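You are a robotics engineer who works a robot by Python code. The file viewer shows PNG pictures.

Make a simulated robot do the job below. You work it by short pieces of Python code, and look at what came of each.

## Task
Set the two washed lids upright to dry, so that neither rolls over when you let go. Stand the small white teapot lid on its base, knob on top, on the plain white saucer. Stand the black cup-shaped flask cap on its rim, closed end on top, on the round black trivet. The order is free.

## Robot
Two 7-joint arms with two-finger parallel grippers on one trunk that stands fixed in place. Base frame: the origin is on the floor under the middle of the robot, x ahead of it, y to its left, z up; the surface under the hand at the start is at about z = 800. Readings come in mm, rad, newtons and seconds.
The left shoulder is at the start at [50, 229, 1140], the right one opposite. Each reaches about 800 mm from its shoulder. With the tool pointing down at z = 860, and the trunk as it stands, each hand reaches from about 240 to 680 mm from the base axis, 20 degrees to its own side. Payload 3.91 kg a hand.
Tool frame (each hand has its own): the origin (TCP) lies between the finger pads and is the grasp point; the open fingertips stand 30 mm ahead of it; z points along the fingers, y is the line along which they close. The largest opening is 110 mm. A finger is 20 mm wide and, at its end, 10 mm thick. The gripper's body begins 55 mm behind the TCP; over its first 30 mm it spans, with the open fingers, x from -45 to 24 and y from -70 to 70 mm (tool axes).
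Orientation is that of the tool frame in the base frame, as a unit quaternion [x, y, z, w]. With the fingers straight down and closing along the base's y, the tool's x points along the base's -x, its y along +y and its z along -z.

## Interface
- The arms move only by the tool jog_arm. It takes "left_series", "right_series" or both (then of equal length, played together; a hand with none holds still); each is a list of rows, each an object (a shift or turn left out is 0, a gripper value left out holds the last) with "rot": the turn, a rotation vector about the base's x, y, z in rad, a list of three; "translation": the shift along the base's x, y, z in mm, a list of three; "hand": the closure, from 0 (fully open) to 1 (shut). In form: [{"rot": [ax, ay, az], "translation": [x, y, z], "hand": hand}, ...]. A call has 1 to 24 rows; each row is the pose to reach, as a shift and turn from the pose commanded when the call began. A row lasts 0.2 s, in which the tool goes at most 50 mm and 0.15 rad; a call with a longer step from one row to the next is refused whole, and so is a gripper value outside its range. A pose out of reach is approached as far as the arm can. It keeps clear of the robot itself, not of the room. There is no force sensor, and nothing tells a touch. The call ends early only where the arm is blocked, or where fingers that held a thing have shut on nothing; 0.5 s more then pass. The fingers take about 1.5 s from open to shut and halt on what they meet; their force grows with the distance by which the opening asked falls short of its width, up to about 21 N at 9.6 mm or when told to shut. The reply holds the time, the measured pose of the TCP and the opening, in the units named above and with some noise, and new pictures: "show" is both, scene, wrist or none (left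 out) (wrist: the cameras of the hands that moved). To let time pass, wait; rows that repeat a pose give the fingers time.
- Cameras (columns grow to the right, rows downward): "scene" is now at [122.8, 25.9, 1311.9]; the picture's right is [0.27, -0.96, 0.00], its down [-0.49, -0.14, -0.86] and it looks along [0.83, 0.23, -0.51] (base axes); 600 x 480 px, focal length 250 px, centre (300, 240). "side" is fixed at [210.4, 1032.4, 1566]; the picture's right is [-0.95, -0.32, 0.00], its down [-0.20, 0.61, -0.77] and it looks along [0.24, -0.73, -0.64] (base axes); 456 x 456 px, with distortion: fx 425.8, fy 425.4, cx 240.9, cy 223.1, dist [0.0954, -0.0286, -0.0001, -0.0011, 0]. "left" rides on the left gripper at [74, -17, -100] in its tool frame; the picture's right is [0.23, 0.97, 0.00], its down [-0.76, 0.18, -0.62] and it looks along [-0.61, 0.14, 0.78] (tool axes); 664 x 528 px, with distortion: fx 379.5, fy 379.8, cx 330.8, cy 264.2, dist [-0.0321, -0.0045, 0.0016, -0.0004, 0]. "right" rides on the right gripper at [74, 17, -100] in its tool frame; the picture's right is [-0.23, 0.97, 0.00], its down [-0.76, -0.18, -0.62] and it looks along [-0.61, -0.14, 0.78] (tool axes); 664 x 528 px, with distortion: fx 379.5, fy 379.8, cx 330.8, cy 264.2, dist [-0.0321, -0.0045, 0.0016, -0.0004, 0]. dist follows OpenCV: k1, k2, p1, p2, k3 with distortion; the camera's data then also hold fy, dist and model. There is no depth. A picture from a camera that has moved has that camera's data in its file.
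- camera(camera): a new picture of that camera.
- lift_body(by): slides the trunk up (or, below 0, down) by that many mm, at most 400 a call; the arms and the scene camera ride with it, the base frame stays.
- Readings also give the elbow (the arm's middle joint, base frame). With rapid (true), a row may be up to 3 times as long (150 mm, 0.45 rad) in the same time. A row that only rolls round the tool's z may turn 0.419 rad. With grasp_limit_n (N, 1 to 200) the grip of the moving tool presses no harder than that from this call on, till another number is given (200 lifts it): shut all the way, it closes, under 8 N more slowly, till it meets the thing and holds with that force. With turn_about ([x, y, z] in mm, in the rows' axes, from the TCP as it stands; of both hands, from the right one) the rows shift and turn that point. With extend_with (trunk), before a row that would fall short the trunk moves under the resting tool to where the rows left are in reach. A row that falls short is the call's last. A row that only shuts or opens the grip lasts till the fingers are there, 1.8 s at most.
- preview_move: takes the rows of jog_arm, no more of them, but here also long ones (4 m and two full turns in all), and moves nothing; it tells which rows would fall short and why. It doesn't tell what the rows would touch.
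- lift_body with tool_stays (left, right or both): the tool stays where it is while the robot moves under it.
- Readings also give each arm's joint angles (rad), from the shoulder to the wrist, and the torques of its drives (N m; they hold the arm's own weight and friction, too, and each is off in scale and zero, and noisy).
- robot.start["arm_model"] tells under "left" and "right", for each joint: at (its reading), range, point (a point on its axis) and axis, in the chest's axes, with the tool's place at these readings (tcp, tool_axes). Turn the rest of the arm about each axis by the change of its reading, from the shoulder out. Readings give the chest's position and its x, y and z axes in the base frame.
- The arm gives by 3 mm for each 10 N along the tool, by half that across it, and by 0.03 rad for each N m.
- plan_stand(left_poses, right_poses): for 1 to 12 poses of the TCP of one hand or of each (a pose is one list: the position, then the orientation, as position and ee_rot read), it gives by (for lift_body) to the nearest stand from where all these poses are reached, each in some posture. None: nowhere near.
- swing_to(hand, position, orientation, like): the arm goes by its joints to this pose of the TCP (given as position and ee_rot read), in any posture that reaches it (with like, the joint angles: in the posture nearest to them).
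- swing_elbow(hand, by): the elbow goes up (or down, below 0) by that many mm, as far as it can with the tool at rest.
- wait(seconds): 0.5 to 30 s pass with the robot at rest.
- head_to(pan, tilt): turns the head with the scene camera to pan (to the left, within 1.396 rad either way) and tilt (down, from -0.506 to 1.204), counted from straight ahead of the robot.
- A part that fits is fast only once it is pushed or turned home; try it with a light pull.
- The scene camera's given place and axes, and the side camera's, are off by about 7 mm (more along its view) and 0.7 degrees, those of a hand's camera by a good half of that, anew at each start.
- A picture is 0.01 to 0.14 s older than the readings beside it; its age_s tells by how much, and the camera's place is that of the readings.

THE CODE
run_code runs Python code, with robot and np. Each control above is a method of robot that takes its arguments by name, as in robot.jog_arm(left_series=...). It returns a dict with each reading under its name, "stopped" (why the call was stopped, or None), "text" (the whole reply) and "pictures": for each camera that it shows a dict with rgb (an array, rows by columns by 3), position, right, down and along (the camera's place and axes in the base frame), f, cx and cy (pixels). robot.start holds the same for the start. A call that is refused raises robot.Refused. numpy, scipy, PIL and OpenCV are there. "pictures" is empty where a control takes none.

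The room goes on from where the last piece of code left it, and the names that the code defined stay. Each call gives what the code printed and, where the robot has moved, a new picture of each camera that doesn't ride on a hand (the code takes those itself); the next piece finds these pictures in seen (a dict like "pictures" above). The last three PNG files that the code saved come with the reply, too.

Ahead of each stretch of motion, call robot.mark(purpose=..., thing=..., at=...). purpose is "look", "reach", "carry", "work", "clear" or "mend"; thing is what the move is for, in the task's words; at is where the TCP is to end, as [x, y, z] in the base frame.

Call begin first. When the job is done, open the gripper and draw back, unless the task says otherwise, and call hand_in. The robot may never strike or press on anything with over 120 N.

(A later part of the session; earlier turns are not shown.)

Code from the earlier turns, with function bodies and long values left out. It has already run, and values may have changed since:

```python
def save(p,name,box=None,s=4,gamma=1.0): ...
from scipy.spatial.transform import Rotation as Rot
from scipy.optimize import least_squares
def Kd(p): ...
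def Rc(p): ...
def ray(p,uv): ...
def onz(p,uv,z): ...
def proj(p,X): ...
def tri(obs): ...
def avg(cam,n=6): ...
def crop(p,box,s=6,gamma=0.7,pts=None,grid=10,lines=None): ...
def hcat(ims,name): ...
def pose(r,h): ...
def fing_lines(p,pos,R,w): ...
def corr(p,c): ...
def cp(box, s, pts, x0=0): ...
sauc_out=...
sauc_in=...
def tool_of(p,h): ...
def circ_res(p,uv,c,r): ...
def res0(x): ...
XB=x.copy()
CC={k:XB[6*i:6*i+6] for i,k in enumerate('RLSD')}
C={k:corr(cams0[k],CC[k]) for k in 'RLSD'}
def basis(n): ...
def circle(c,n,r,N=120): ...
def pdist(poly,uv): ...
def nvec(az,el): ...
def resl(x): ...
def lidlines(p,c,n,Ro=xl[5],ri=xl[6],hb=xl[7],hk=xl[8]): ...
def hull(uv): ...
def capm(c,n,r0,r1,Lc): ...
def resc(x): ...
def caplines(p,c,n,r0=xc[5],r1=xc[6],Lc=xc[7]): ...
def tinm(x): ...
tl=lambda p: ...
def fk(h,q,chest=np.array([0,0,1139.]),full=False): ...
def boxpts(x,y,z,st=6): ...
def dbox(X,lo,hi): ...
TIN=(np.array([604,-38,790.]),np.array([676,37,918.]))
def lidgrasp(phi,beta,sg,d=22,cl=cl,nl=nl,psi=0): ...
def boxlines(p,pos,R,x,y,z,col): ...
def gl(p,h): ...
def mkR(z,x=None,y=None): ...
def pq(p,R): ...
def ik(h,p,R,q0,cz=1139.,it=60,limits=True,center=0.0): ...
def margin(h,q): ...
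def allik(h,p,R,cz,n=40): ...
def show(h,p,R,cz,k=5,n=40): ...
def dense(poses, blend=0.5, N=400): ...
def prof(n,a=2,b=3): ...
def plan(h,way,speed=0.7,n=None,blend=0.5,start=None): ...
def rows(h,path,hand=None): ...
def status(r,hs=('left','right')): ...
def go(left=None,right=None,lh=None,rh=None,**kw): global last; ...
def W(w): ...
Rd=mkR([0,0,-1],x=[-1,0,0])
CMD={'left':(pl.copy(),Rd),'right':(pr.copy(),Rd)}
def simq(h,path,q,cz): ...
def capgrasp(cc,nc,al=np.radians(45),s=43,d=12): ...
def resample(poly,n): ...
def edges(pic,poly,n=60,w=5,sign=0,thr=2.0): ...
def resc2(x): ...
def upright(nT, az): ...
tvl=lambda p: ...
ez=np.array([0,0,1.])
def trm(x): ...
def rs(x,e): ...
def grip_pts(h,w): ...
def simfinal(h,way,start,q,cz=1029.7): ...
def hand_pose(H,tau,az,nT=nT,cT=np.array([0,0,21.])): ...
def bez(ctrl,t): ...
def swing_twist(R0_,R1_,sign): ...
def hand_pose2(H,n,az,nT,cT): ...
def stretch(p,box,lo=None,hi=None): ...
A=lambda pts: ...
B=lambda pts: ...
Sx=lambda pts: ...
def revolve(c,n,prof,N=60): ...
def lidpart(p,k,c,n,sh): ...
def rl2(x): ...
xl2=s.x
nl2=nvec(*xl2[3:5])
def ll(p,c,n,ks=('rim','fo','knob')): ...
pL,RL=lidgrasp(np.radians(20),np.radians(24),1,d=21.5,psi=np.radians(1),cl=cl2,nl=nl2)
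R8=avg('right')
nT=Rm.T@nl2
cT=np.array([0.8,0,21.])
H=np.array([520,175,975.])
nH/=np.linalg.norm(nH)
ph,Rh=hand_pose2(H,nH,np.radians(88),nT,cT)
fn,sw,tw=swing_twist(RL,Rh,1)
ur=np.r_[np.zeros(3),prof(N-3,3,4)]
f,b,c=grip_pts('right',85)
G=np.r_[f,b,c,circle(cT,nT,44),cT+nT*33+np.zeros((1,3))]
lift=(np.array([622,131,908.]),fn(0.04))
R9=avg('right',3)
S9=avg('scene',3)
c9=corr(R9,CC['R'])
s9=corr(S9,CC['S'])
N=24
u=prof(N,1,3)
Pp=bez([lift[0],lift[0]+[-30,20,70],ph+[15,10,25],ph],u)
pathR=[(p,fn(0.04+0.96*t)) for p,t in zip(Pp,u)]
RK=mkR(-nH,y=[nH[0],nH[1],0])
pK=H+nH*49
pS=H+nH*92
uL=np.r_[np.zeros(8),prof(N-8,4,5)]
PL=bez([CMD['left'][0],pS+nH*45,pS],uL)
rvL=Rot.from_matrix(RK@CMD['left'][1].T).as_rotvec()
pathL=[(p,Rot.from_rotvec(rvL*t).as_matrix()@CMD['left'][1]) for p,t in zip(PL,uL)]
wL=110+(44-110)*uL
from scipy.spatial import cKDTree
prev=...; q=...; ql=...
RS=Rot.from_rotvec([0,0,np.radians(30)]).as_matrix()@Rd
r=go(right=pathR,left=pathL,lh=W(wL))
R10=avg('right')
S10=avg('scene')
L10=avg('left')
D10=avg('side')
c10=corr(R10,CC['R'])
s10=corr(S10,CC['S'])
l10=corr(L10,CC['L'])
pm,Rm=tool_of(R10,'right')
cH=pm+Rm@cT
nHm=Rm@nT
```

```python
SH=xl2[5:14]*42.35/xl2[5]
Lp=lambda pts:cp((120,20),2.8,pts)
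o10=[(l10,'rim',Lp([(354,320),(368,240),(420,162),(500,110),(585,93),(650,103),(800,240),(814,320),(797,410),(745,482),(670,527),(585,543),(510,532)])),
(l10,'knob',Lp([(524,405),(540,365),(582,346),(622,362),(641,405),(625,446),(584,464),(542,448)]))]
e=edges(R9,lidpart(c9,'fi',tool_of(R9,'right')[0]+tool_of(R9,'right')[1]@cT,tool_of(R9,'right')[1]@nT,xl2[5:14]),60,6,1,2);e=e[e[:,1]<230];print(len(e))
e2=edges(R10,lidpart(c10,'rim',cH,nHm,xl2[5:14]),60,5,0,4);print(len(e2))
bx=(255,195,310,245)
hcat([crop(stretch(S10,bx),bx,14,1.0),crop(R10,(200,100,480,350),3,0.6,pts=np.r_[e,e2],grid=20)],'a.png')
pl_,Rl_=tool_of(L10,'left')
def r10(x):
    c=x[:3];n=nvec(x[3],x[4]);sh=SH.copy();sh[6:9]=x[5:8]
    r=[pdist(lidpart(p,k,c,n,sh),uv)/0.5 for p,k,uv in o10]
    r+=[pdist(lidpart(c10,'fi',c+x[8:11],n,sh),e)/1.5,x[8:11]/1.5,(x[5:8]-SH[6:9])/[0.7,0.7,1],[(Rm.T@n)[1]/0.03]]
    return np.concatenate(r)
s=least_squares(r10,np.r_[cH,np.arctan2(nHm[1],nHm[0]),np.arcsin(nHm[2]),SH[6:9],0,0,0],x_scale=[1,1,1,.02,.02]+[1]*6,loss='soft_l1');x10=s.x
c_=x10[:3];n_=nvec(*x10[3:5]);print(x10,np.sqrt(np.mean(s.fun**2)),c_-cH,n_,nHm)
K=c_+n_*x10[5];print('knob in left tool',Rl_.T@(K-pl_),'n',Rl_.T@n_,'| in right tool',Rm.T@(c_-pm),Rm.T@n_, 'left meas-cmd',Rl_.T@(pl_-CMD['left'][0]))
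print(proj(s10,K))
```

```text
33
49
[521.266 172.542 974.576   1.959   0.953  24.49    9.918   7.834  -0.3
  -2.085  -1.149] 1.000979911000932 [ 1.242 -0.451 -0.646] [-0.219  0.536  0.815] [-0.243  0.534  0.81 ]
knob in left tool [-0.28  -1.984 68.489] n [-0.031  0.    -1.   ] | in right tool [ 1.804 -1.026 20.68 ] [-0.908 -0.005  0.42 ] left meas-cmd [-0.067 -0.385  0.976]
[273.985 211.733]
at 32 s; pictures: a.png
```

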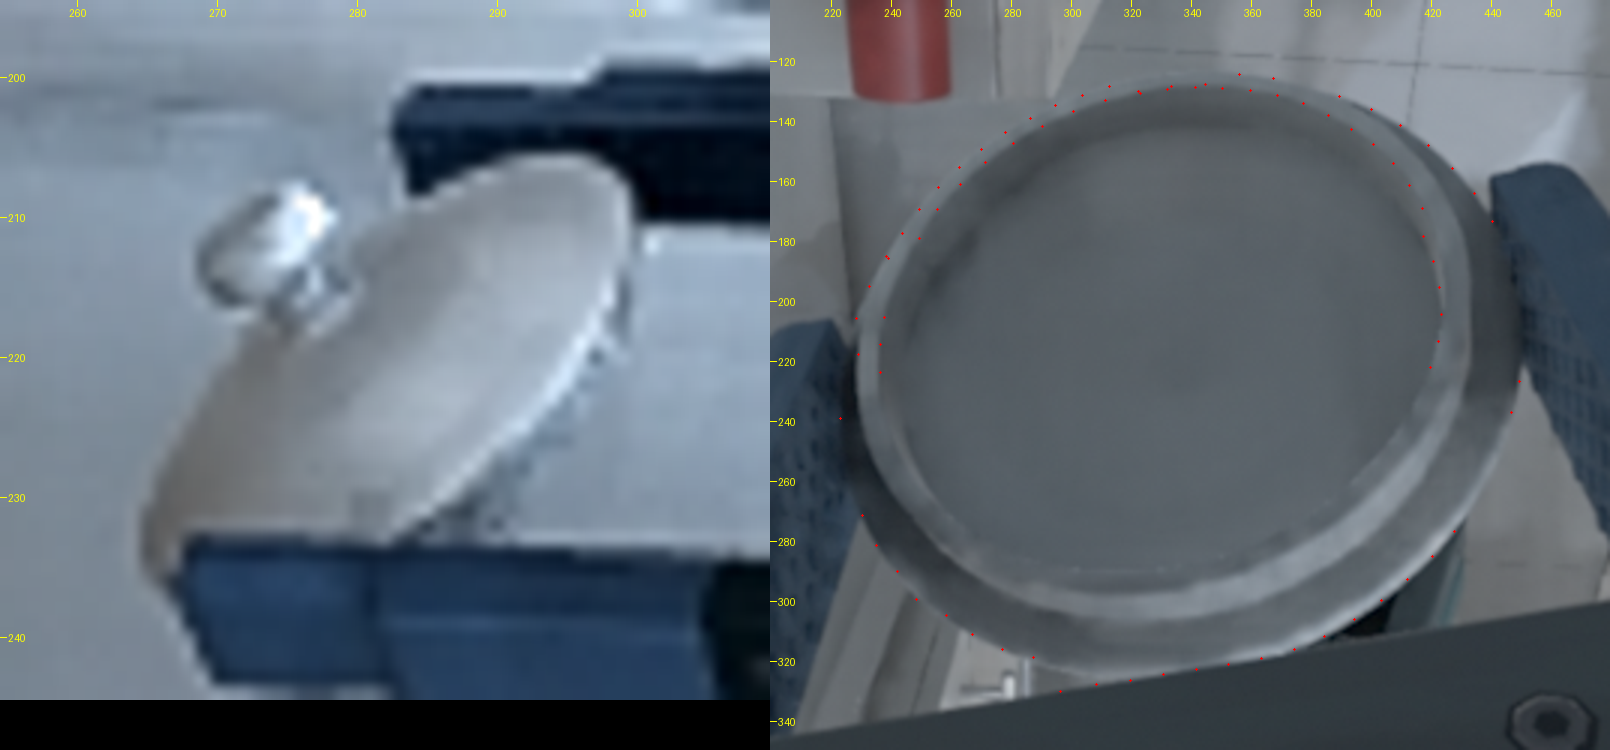

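```python
pK=CMD['left'][0]+RK@np.array([-0.3,-1.8,45.6])
robot.mark(purpose='reach',thing='knob of the white teapot lid',at=[float(v) for v in pK])
path=plan('left',[(pK,RK)],n=6)
r=go(left=path,lh=W(np.linspace(42,30,6)))
L11=avg('left');S11=avg('scene');l11=corr(L11,CC['L']);s11=corr(S11,CC['S']);pl_,Rl_=tool_of(L11,'left');print(Rl_.T@(K-pl_))
SH[6:9]=x10[5:8]
w=r['left_gripper_width']
hcat([crop(L11,(200,60,460,330),3.3,0.6,grid=20,lines=ll(l11,c_,n_)+fing_lines(l11,pl_,Rl_,w)),crop(S11,(240,175,310,245),10,0.6)],'a.png')
```

```text
t 33.7 stopped None chest [0.1, 0.9, 1029.9]
left [ 508.4  199.6 1015.3] err [-1.167  1.28   1.524] [-0.002 -0.004 -0.002] w 29.1 
  q [-0.726, 2.286, 0.831, 1.669, 2.456, -0.974, 0.892] tau [10.58, 4.66, 6.61, -1.55, 0.37, 0.66, 0.05] elbow [202.3, 454.7, 1182.2]
[-2.081  0.035 24.483]
at 34 s; pictures: scene, side, a.png
```

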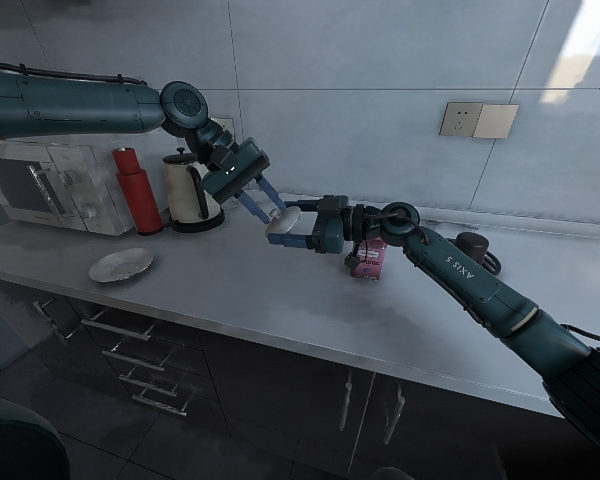

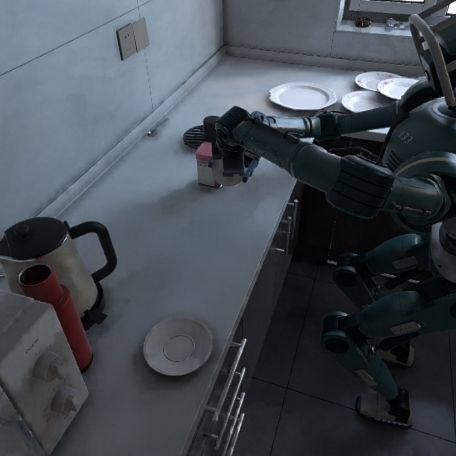

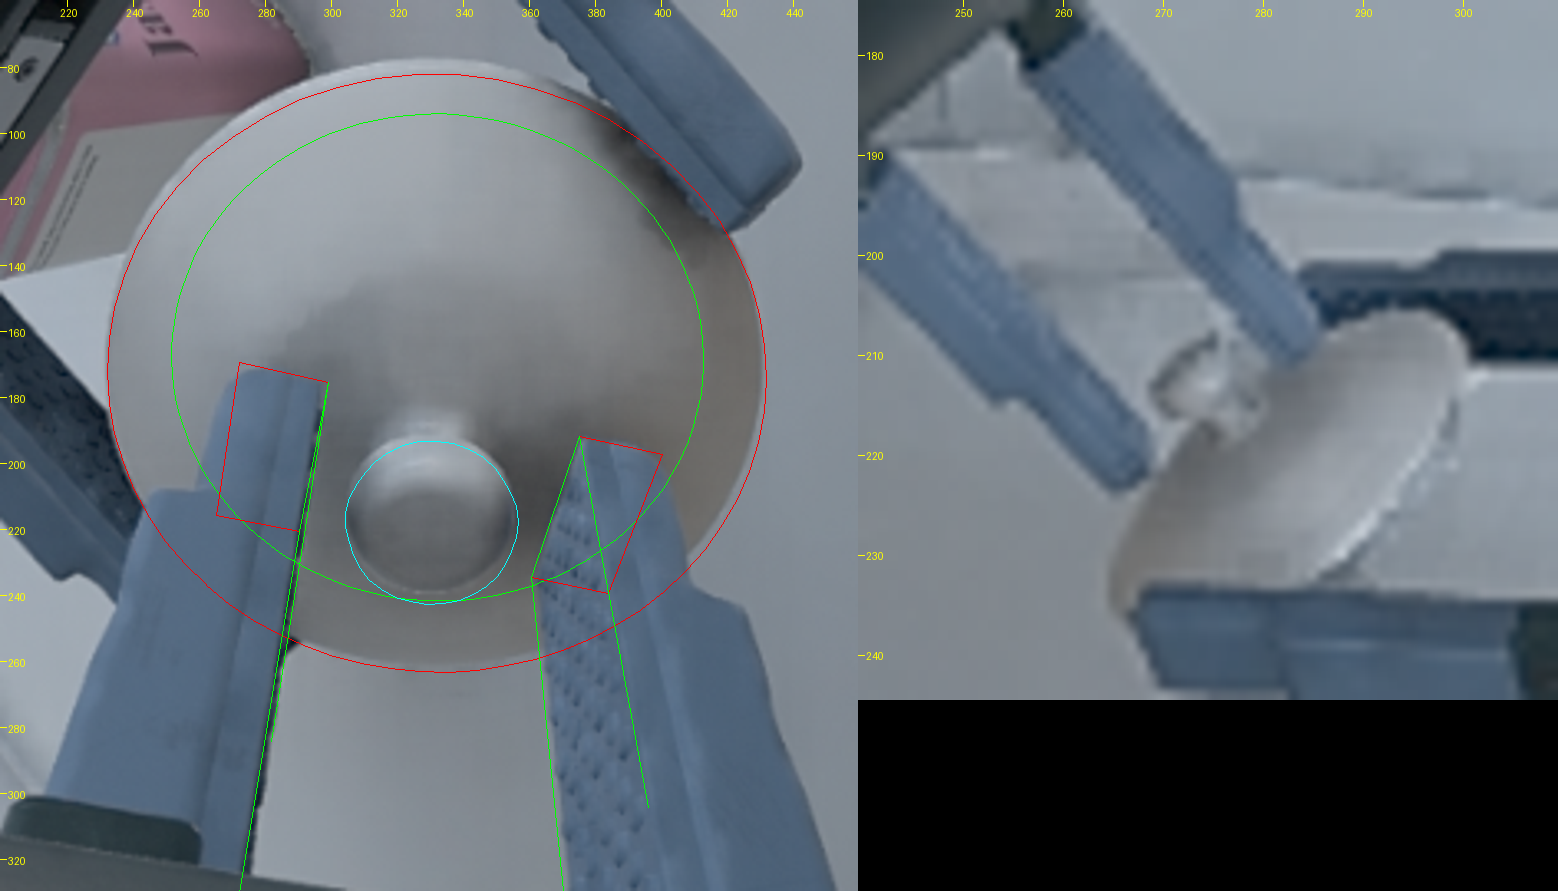

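```python
pc=(CMD['left'][0]+RK@np.array([-0.5,0.1,2.0]),RK)
r=go(left=[pc,pc],lh=[W(26),1.0],grasp_limit_n=18)
status(r,['right'])
L12=avg('left');S12=avg('scene');R12=avg('right',3);l12=corr(L12,CC['L']);pl_,Rl_=tool_of(L12,'left');print(Rl_.T@(K-pl_))
w=r['left_gripper_width']
hcat([crop(L12,(200,60,460,330),3.3,0.6,grid=20,lines=ll(l12,c_,n_)+fing_lines(l12,pl_,Rl_,w)),crop(S12,(240,175,310,245),10,0.6)],'a.png')
crop(R12,(200,100,480,350),3,0.6,pts=np.r_[e,e2],grid=20).save('b.png')
```

```text
t 34.6 stopped None chest [0.1, 0.8, 1029.9]
left [ 509.3  199.5 1011.9] err [-1.175  1.953 -0.192] [-0.004 -0.005 -0.001] w 19.2 
  q [-0.731, 2.292, 0.833, 1.665, 2.456, -0.969, 0.89] tau [10.22, 4.72, 6.31, -1.67, 0.34, 0.57, 0.04] elbow [200.2, 454.2, 1183.8]
t 34.6 stopped None chest [0.1, 0.8, 1029.9]
right [520.2 153.5 977.7] err [ 1.139 -0.769 -0.615] [0.002 0.002 0.001] w 84.4 
  q [1.136, 0.15, -0.993, 1.335, -1.19, 0.733, 1.99] tau [15.81, -2.26, 6.57, 3.57, 0.72, -0.76, 0.02] elbow [334.9, -259.8, 907.0]
[ 0.509  0.087 21.987]
at 35 s; pictures: scene, side, a.png, b.png
```

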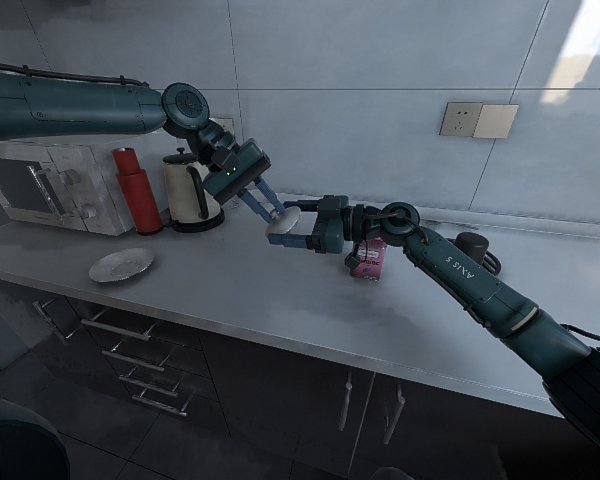

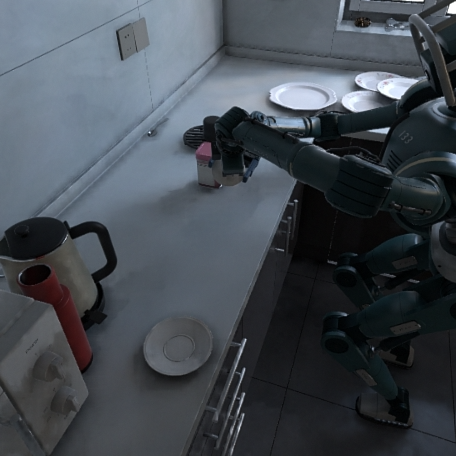

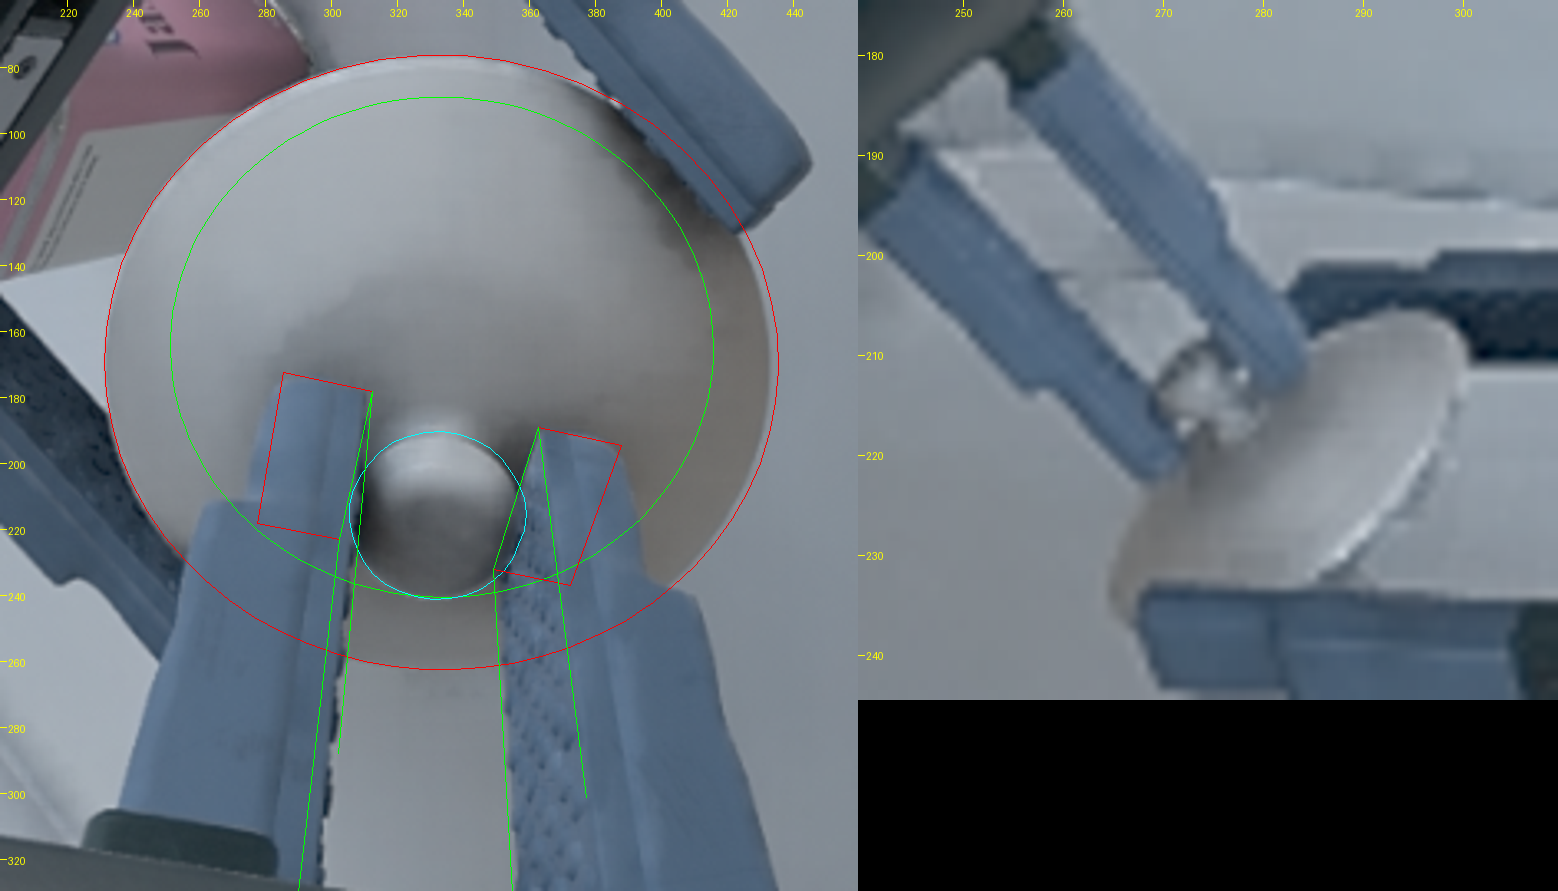

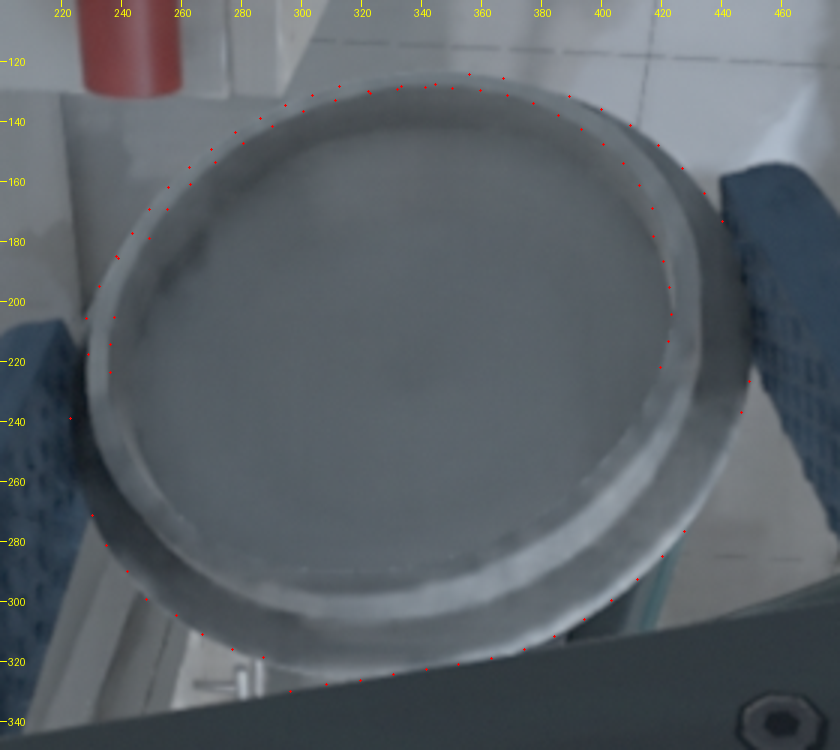

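```python
pb=CMD['right'][0]-85*Rh[:,2]+[-8,0,0]
robot.mark(purpose='clear',thing='white teapot lid',at=[float(v) for v in pb])
path=[CMD['right']]+plan('right',[(pb,Rh)],speed=0.55)
print(robot.preview_move(right_series=rows('right',path))['text'])
r=go(right=path,rh=0.0)
status(r,['left'])
L13=avg('left');S13=avg('scene');R13=avg('right');l13=corr(L13,CC['L']);c13=corr(R13,CC['R']);s13=corr(S13,CC['S']);pl_,Rl_=tool_of(L13,'left');print(Rl_.T@(K-pl_))
hcat([crop(L13,(200,60,460,330),3.3,0.6,grid=20,lines=ll(l12,c_,n_)),crop(S13,(240,175,310,245),10,0.6,lines=ll(s13,c_,n_))],'a.png')
crop(R13,(200,0,480,250),3,0.6,grid=20,lines=ll(c13,c_,n_)).save('b.png')
```

```text
every row is in reach
t 36.6 stopped None chest [0.1, 0.8, 1029.9]
right [509.3  68.8 988.3] err [ 1.183 -1.149 -0.335] [0.001 0.    0.   ] w 110.0 
  q [1.091, 0.384, -0.925, 1.538, -1.117, 0.801, 2.012] tau [14.13, -1.47, 6.6, 2.62, 0.61, -0.54, 0.0] elbow [317.3, -328.9, 904.0]
t 36.6 stopped None chest [0.1, 0.8, 1029.9]
left [ 509.3  199.4 1011.6] err [-1.175  1.853 -0.492] [-0.002 -0.002 -0.002] w 19.2 
  q [-0.733, 2.292, 0.833, 1.665, 2.456, -0.969, 0.89] tau [10.86, 5.31, 6.68, -1.88, 0.36, 0.7, 0.05] elbow [200.2, 454.2, 1183.8]
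[ 0.522 -0.029 21.741]
at 37 s; pictures: scene, side, a.png, b.png
```

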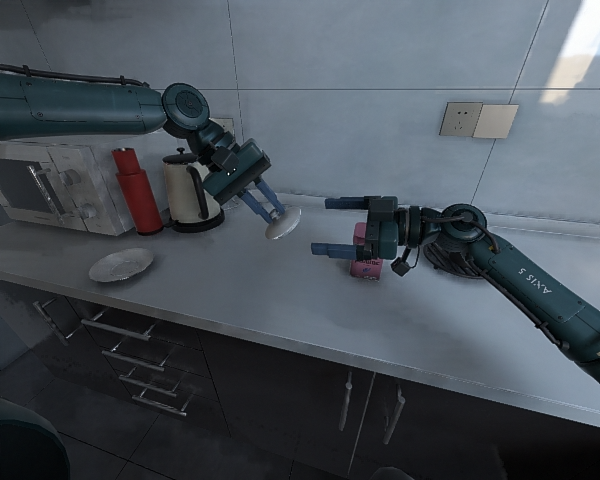

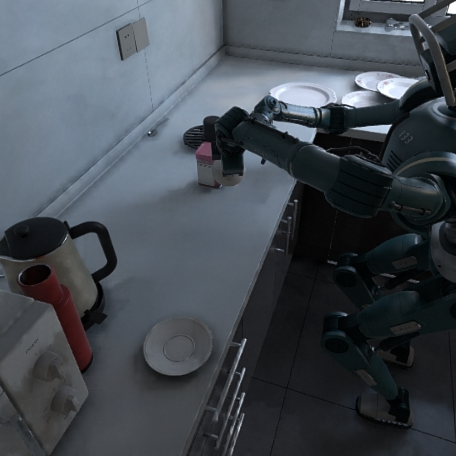

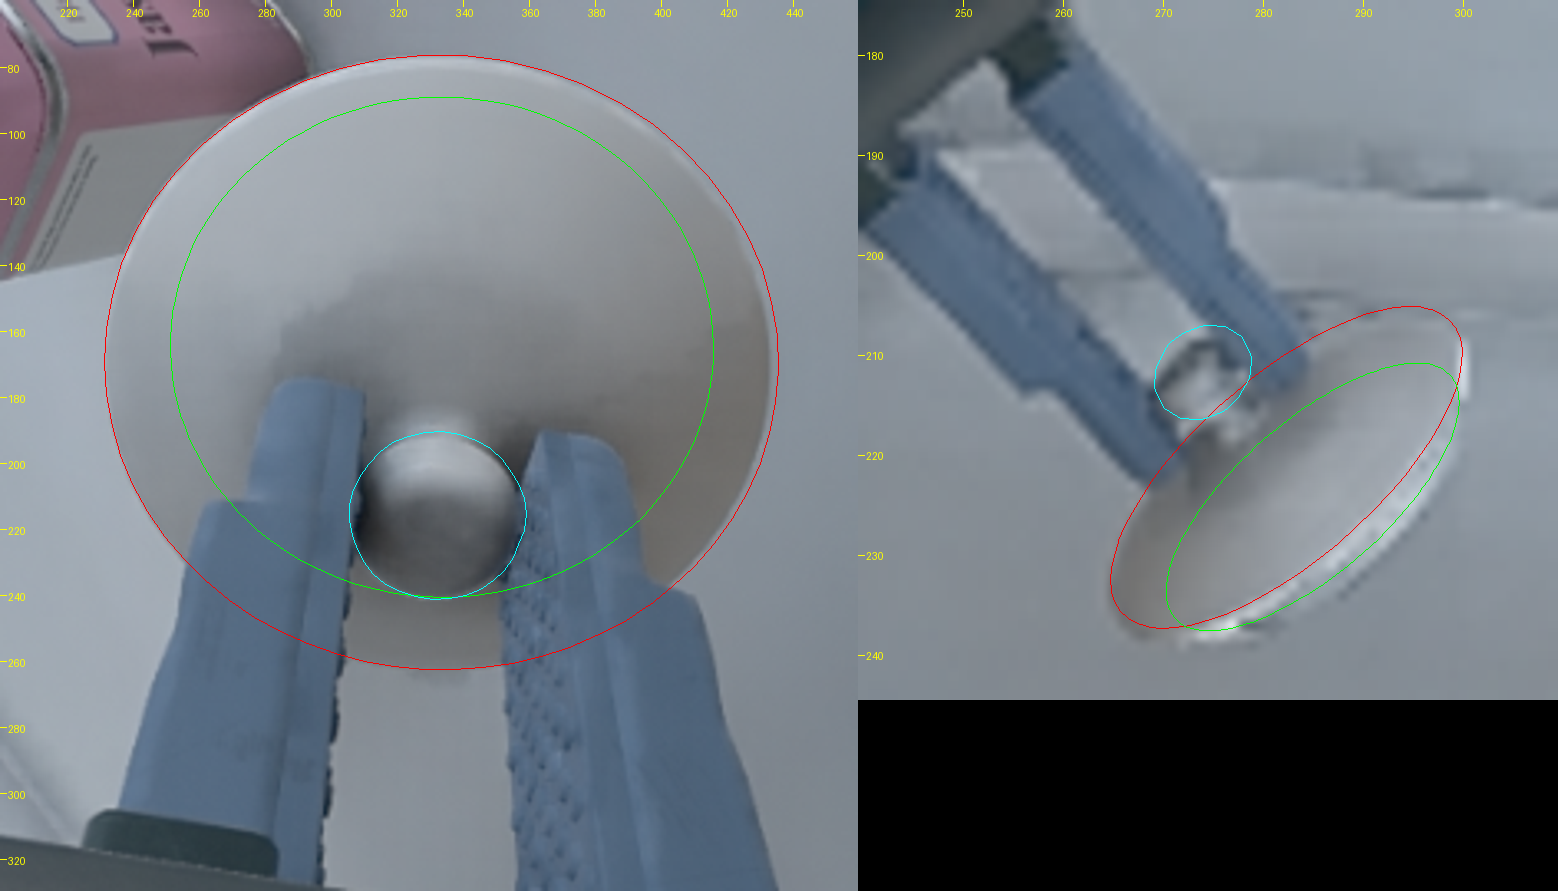

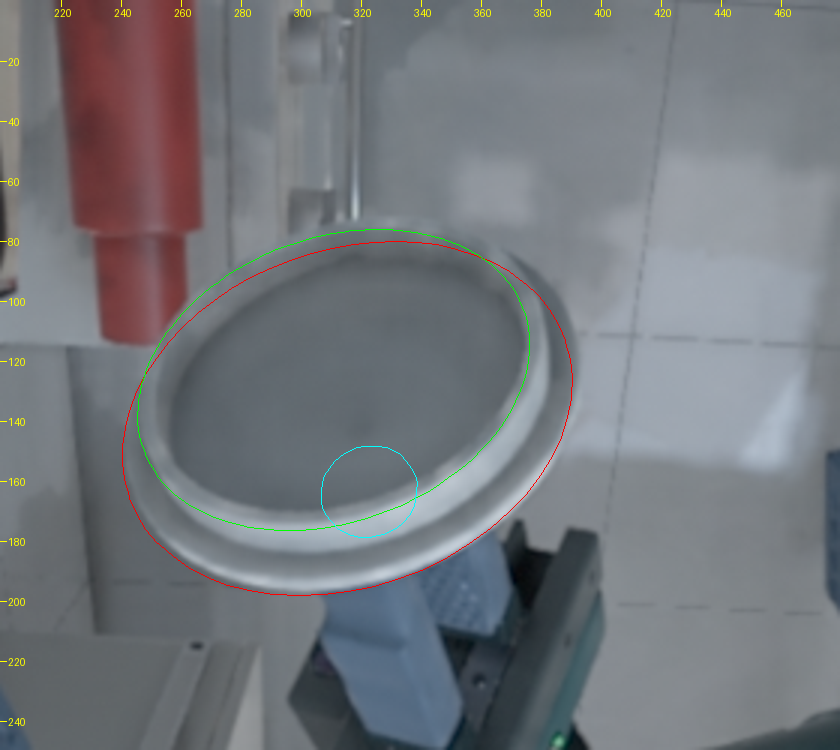

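```python
nLT=np.array([-0.022,0,-1.]);nLT/=np.linalg.norm(nLT);kLT=np.array([0,0,23.]);cLT=kLT-nLT*24.8;bLT=cLT-nLT*8.7
A_=mkR(nLT,x=[1,0,0]);az=np.radians(205);B_=mkR([0,0,1],x=[np.cos(az),np.sin(az),0]);RS=B_@A_.T
sc=np.array([483,588,806.5]);pP=sc-RS@bLT;print(pP)
robot.mark(purpose='carry',thing='white teapot lid',at=[float(v) for v in pP])
N=17;u=prof(N,3,5);p0=CMD['left'][0];hov=pP+[0,0,30]
Pp=bez([p0,p0+[-8,130,0],hov+[0,-50,60],hov],u);rv=Rot.from_matrix(RS@RK.T).as_rotvec();ur=np.r_[prof(12,2,3),np.ones(N-12)]
path=[(p,Rot.from_rotvec(rv*t).as_matrix()@RK) for p,t in zip(Pp,ur)]
print(np.linalg.norm(np.diff(Pp,axis=0),axis=1))
t=robot.preview_move(left_series=rows('left',path+[(pP,RS)]))['text'];print(t)
if t.startswith('every'):
    r=go(left=path)
    L14=avg('left');S14=avg('scene');D14=avg('side');R14=avg('right');l14=corr(L14,CC['L']);s14=corr(S14,CC['S']);d14=corr(D14,CC['D']);pl_,Rl_=tool_of(L14,'left');print(pl_-CMD['left'][0])
    sl=lambda p:[(proj(p,circle(XB[34:37],ez,XB[37])),'yellow'),(proj(p,circle(np.r_[XB[34:36],XB[38]],ez,XB[39])),'yellow')]
    cw=pl_+Rl_@cLT;nw=Rl_@nLT
    crop(L14,(130,0,530,330),3,0.6,grid=20,lines=ll(l14,cw,nw)+sl(l14)).save('a.png')
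    hcat([crop(S14,(80,215,170,295),8,0.6,lines=ll(s14,cw,nw)+sl(s14)),crop(D14,(130,290,230,385),7,0.6,lines=ll(d14,cw,nw)+sl(d14))],'b.png')
```

```text
[482.542 587.786 862.994]
[15.709 24.697 34.666 36.1   36.917 37.107 36.668 35.603 33.92  31.639
 28.797 21.468 15.357 10.414  6.417  3.054]
every row is in reach
t 40.4 stopped None chest [0.1, 0.9, 1029.9]
left [479.3 587.9 893.4] err [-3.242  0.114  0.406] [ 0.003 -0.006 -0.005] w 19.2 
  q [-0.904, 2.117, 0.525, 0.972, 2.098, -1.381, 0.159] tau [10.75, 8.17, 4.8, -1.49, -0.05, 0.25, 0.07] elbow [196.7, 488.5, 1119.6]
[-1.326 -1.975 -0.512]
at 40 s; pictures: scene, side, a.png, b.png
```

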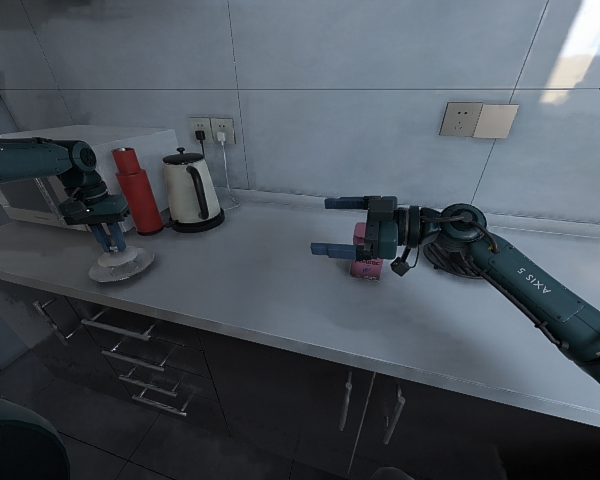

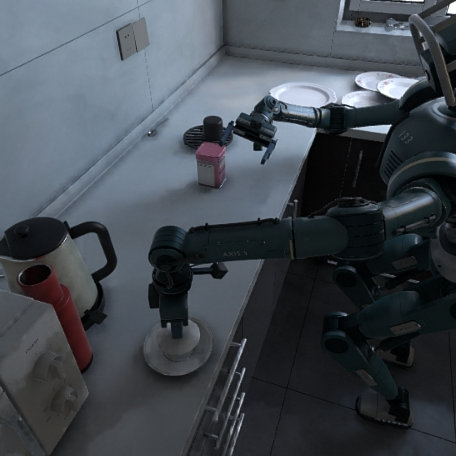

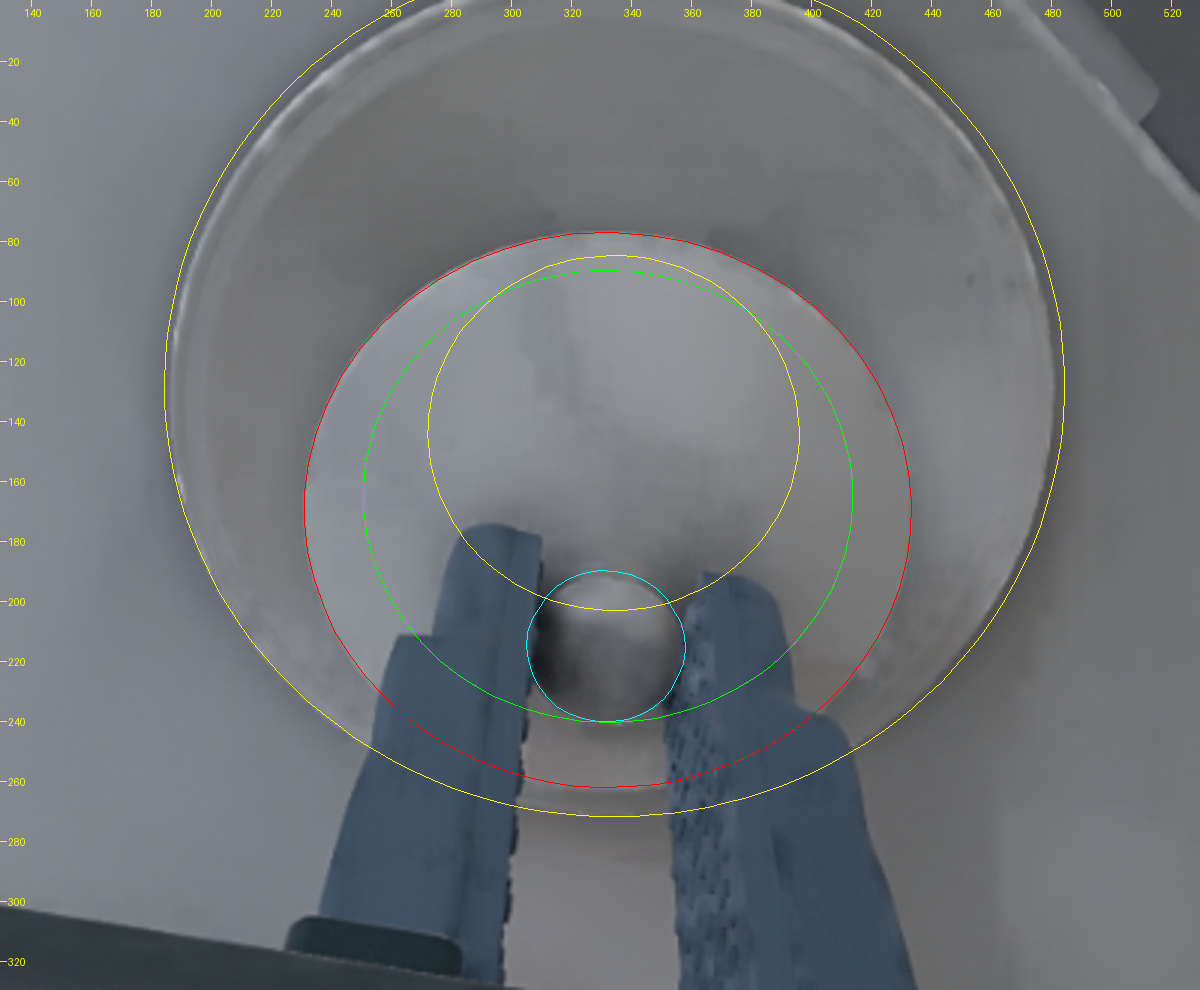

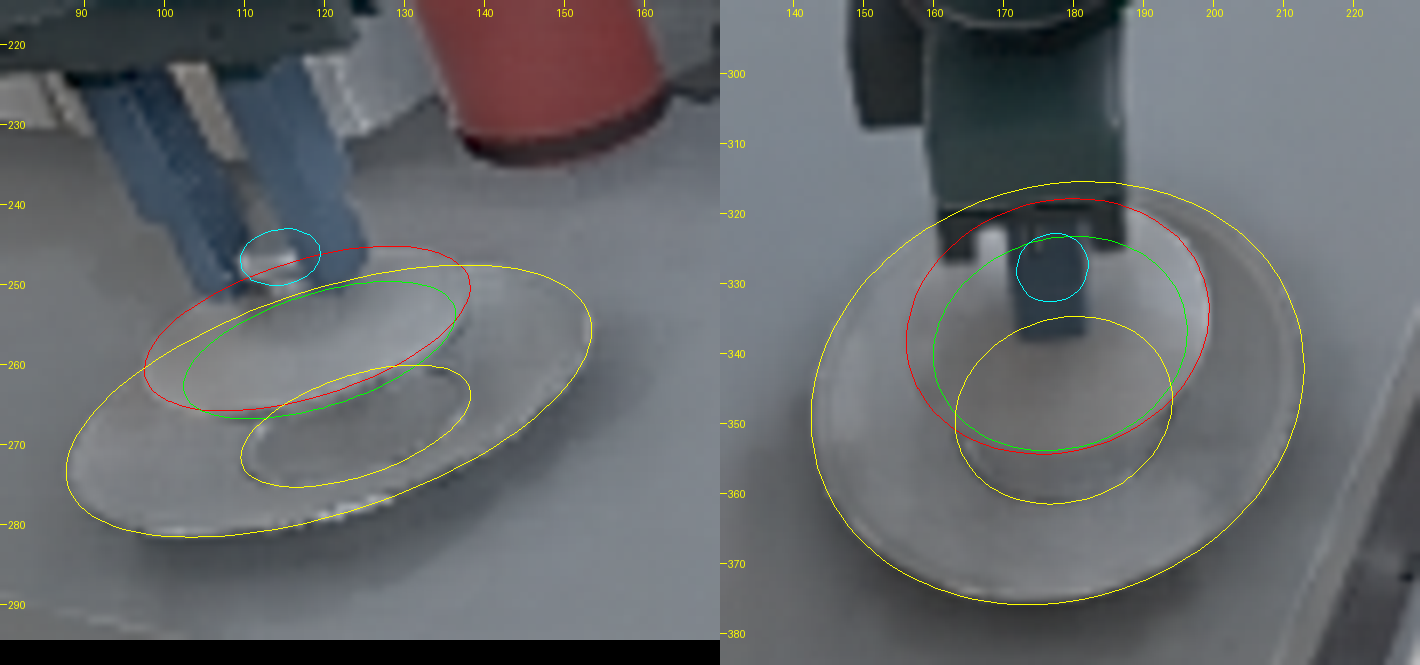

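```python
so14=cp((130,0),3,[(170,390),(180,300),(215,195),(285,95),(360,32),(420,2),(800,2),(880,52),(960,130),(1020,230),(1054,390),(1035,520),(975,635),(890,720),(600,811),(340,725),(240,615),(185,500)])
def rsa(x):
    r=[circ_res(C[k],uv+x[6+2*i:8+2*i],x[:3],x[3])/0.5 for i,(k,uv) in enumerate(sauc_out.items())]
    r+=[circ_res(C[k],uv+x[6+2*i:8+2*i],np.r_[x[:2],x[4]],x[5])/0.7 for i,(k,uv) in enumerate(sauc_in.items())]
    r+=[circ_res(l14,so14,x[:3],x[3])/0.8,x[6:12]/0.7]
    return np.concatenate(r)
s=least_squares(rsa,np.r_[XB[34:40],np.zeros(6)]);xs=s.x;print(xs,np.sqrt(np.mean(s.fun**2)),np.sqrt(np.diag(np.linalg.inv(s.jac.T@s.jac)))[:6])
print('lid base',pl_+Rl_@bLT,nw)
```

```text
[484.161 588.084 816.5    70.187 802.621  31.372  -1.133   0.152  -0.438
   0.647   0.5     0.366] 0.9036072371800735 [0.201 0.162 0.521 0.174 0.774 0.237]
lid base [482.065 586.209 835.993] [-0.007 -0.003  1.   ]
at 40 s; pictures: none, as the robot has not moved
```

```python
pP=CMD['left'][0]+[2,1.6,-31.5]
print(last['left_joint torques'])
r=go(left=plan('left',[(pP,RS)],n=7))
L15=avg('left');S15=avg('scene');D15=avg('side');R15=avg('right');l15=corr(L15,CC['L']);s15=corr(S15,CC['S']);d15=corr(D15,CC['D']);pl_,Rl_=tool_of(L15,'left');print(pl_-CMD['left'][0],pl_+Rl_@bLT)
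sl=lambda p:[(proj(p,circle(xs[:3],ez,xs[3])),'yellow')]
cw=pl_+Rl_@cLT;nw=Rl_@nLT
crop(L15,(130,0,530,330),3,0.6,grid=20,lines=ll(l15,cw,nw)+sl(l15)).save('a.png')
hcat([crop(S15,(80,215,170,295),8,0.6),crop(D15,(130,290,230,385),7,0.6)],'b.png')
```

```text
[10.75, 8.17, 4.8, -1.49, -0.05, 0.25, 0.07]
t 42.0 stopped None chest [-0.1, 0.7, 1029.9]
left [483.5 589.1 863.1] err [-1.042 -0.286  1.606] [ 0.001 -0.007 -0.005] w 18.9 
  q [-0.988, 2.119, 0.538, 0.955, 2.119, -1.319, 0.147] tau [8.88, 6.55, 4.36, -0.4, 0.12, 0.22, 0.09] elbow [200.9, 485.5, 1108.8]
[ 1.002 -0.648 -0.577] [486.365 589.096 804.428]
at 42 s; pictures: scene, side, a.png, b.png
```

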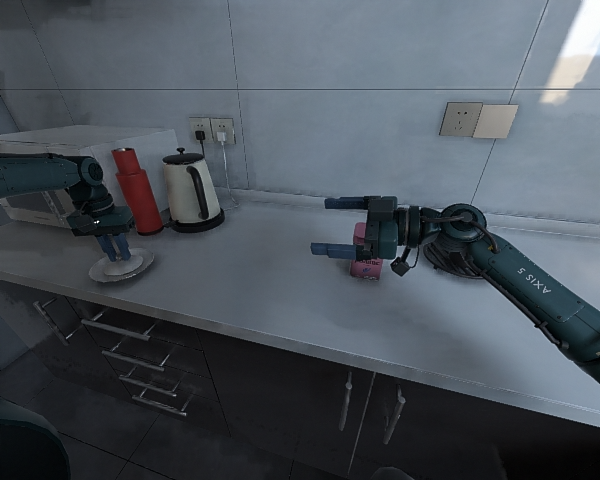

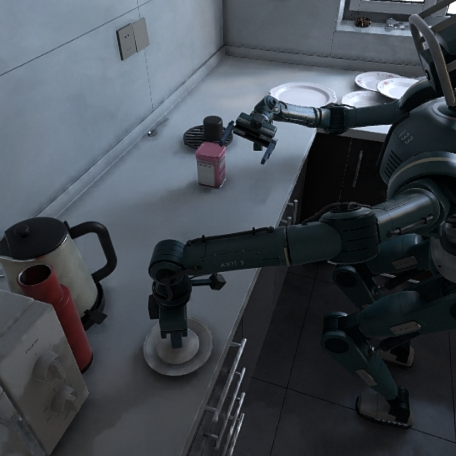

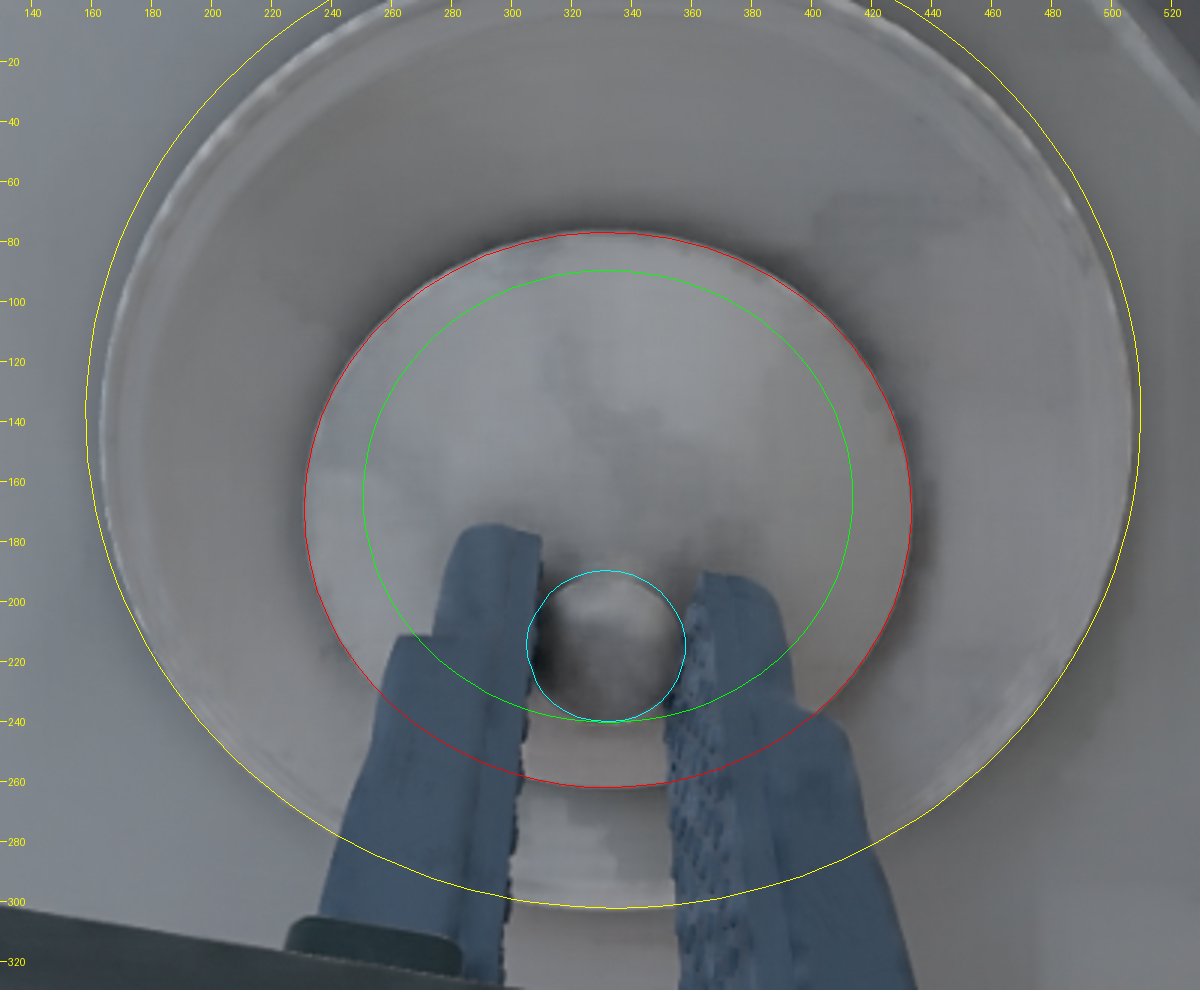

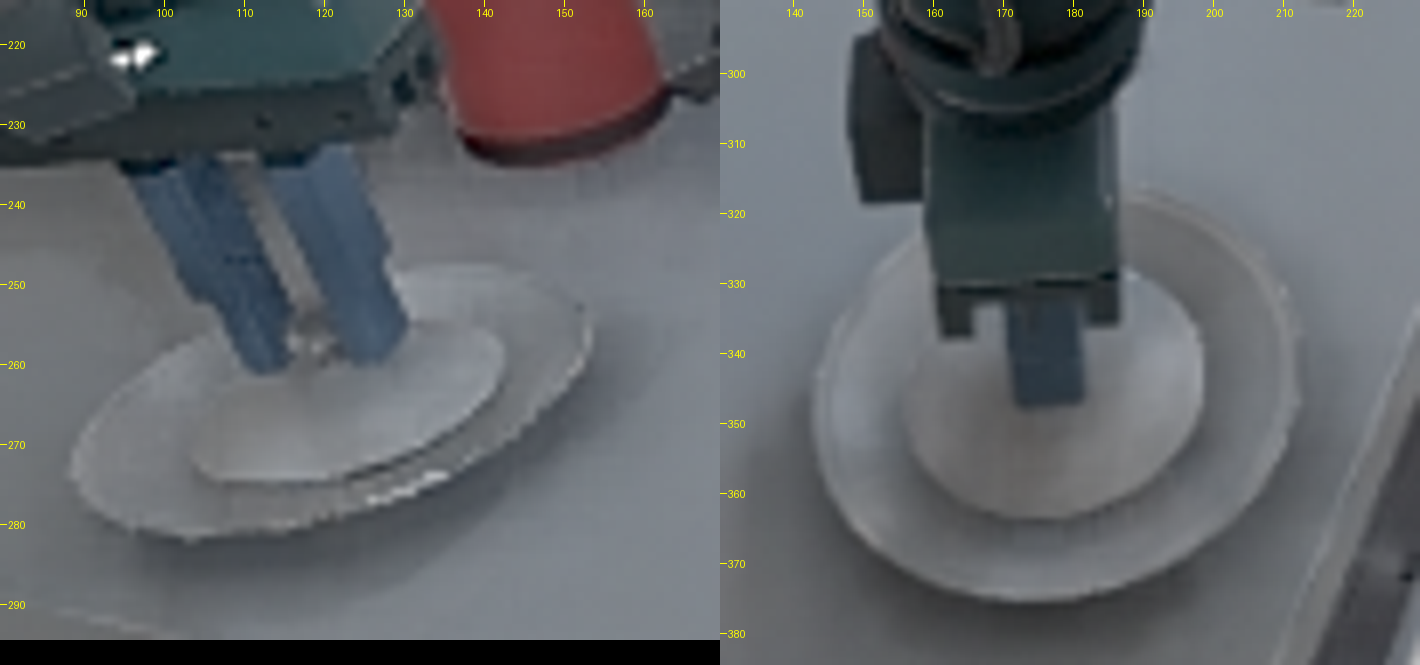

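```python
pb=pP+[-15,-20,115]
robot.mark(purpose='clear',thing='white teapot lid',at=[float(v) for v in pb])
u=prof(7);path=[CMD['left']]+[(p,RS) for p in bez([pP,pP+[0,0,60],pb],u)]
r=go(left=path,lh=W(np.r_[42,np.linspace(50,110,7)]))
L16=avg('left');S16=avg('scene');D16=avg('side');l16=corr(L16,CC['L']);s16=corr(S16,CC['S']);d16=corr(D16,CC['D'])
hcat([crop(L16,(180,0,500,240),2.6,0.6,grid=20,lines=ll(l16,cw,nw,('rim','knob'))),crop(S16,(80,215,170,295),8,0.6)],'a.png')
hcat([crop(D16,(130,290,230,385),7,0.6),crop(D16,(170,100,260,200),7,0.6,lines=tl(d16))],'b.png')
```

```text
t 44.5 stopped None chest [0.1, 0.8, 1029.9]
left [470.  570.  976.3] err [ 0.458  0.614 -0.194] [ 0.001 -0.007  0.001] w 110.2 
  q [-0.7, 2.136, 0.52, 1.014, 2.059, -1.559, 0.218] tau [9.09, 10.62, 5.5, -1.75, 0.13, 0.24, -0.02] elbow [174.0, 484.5, 1148.9]
at 45 s; pictures: scene, side, a.png, b.png
```

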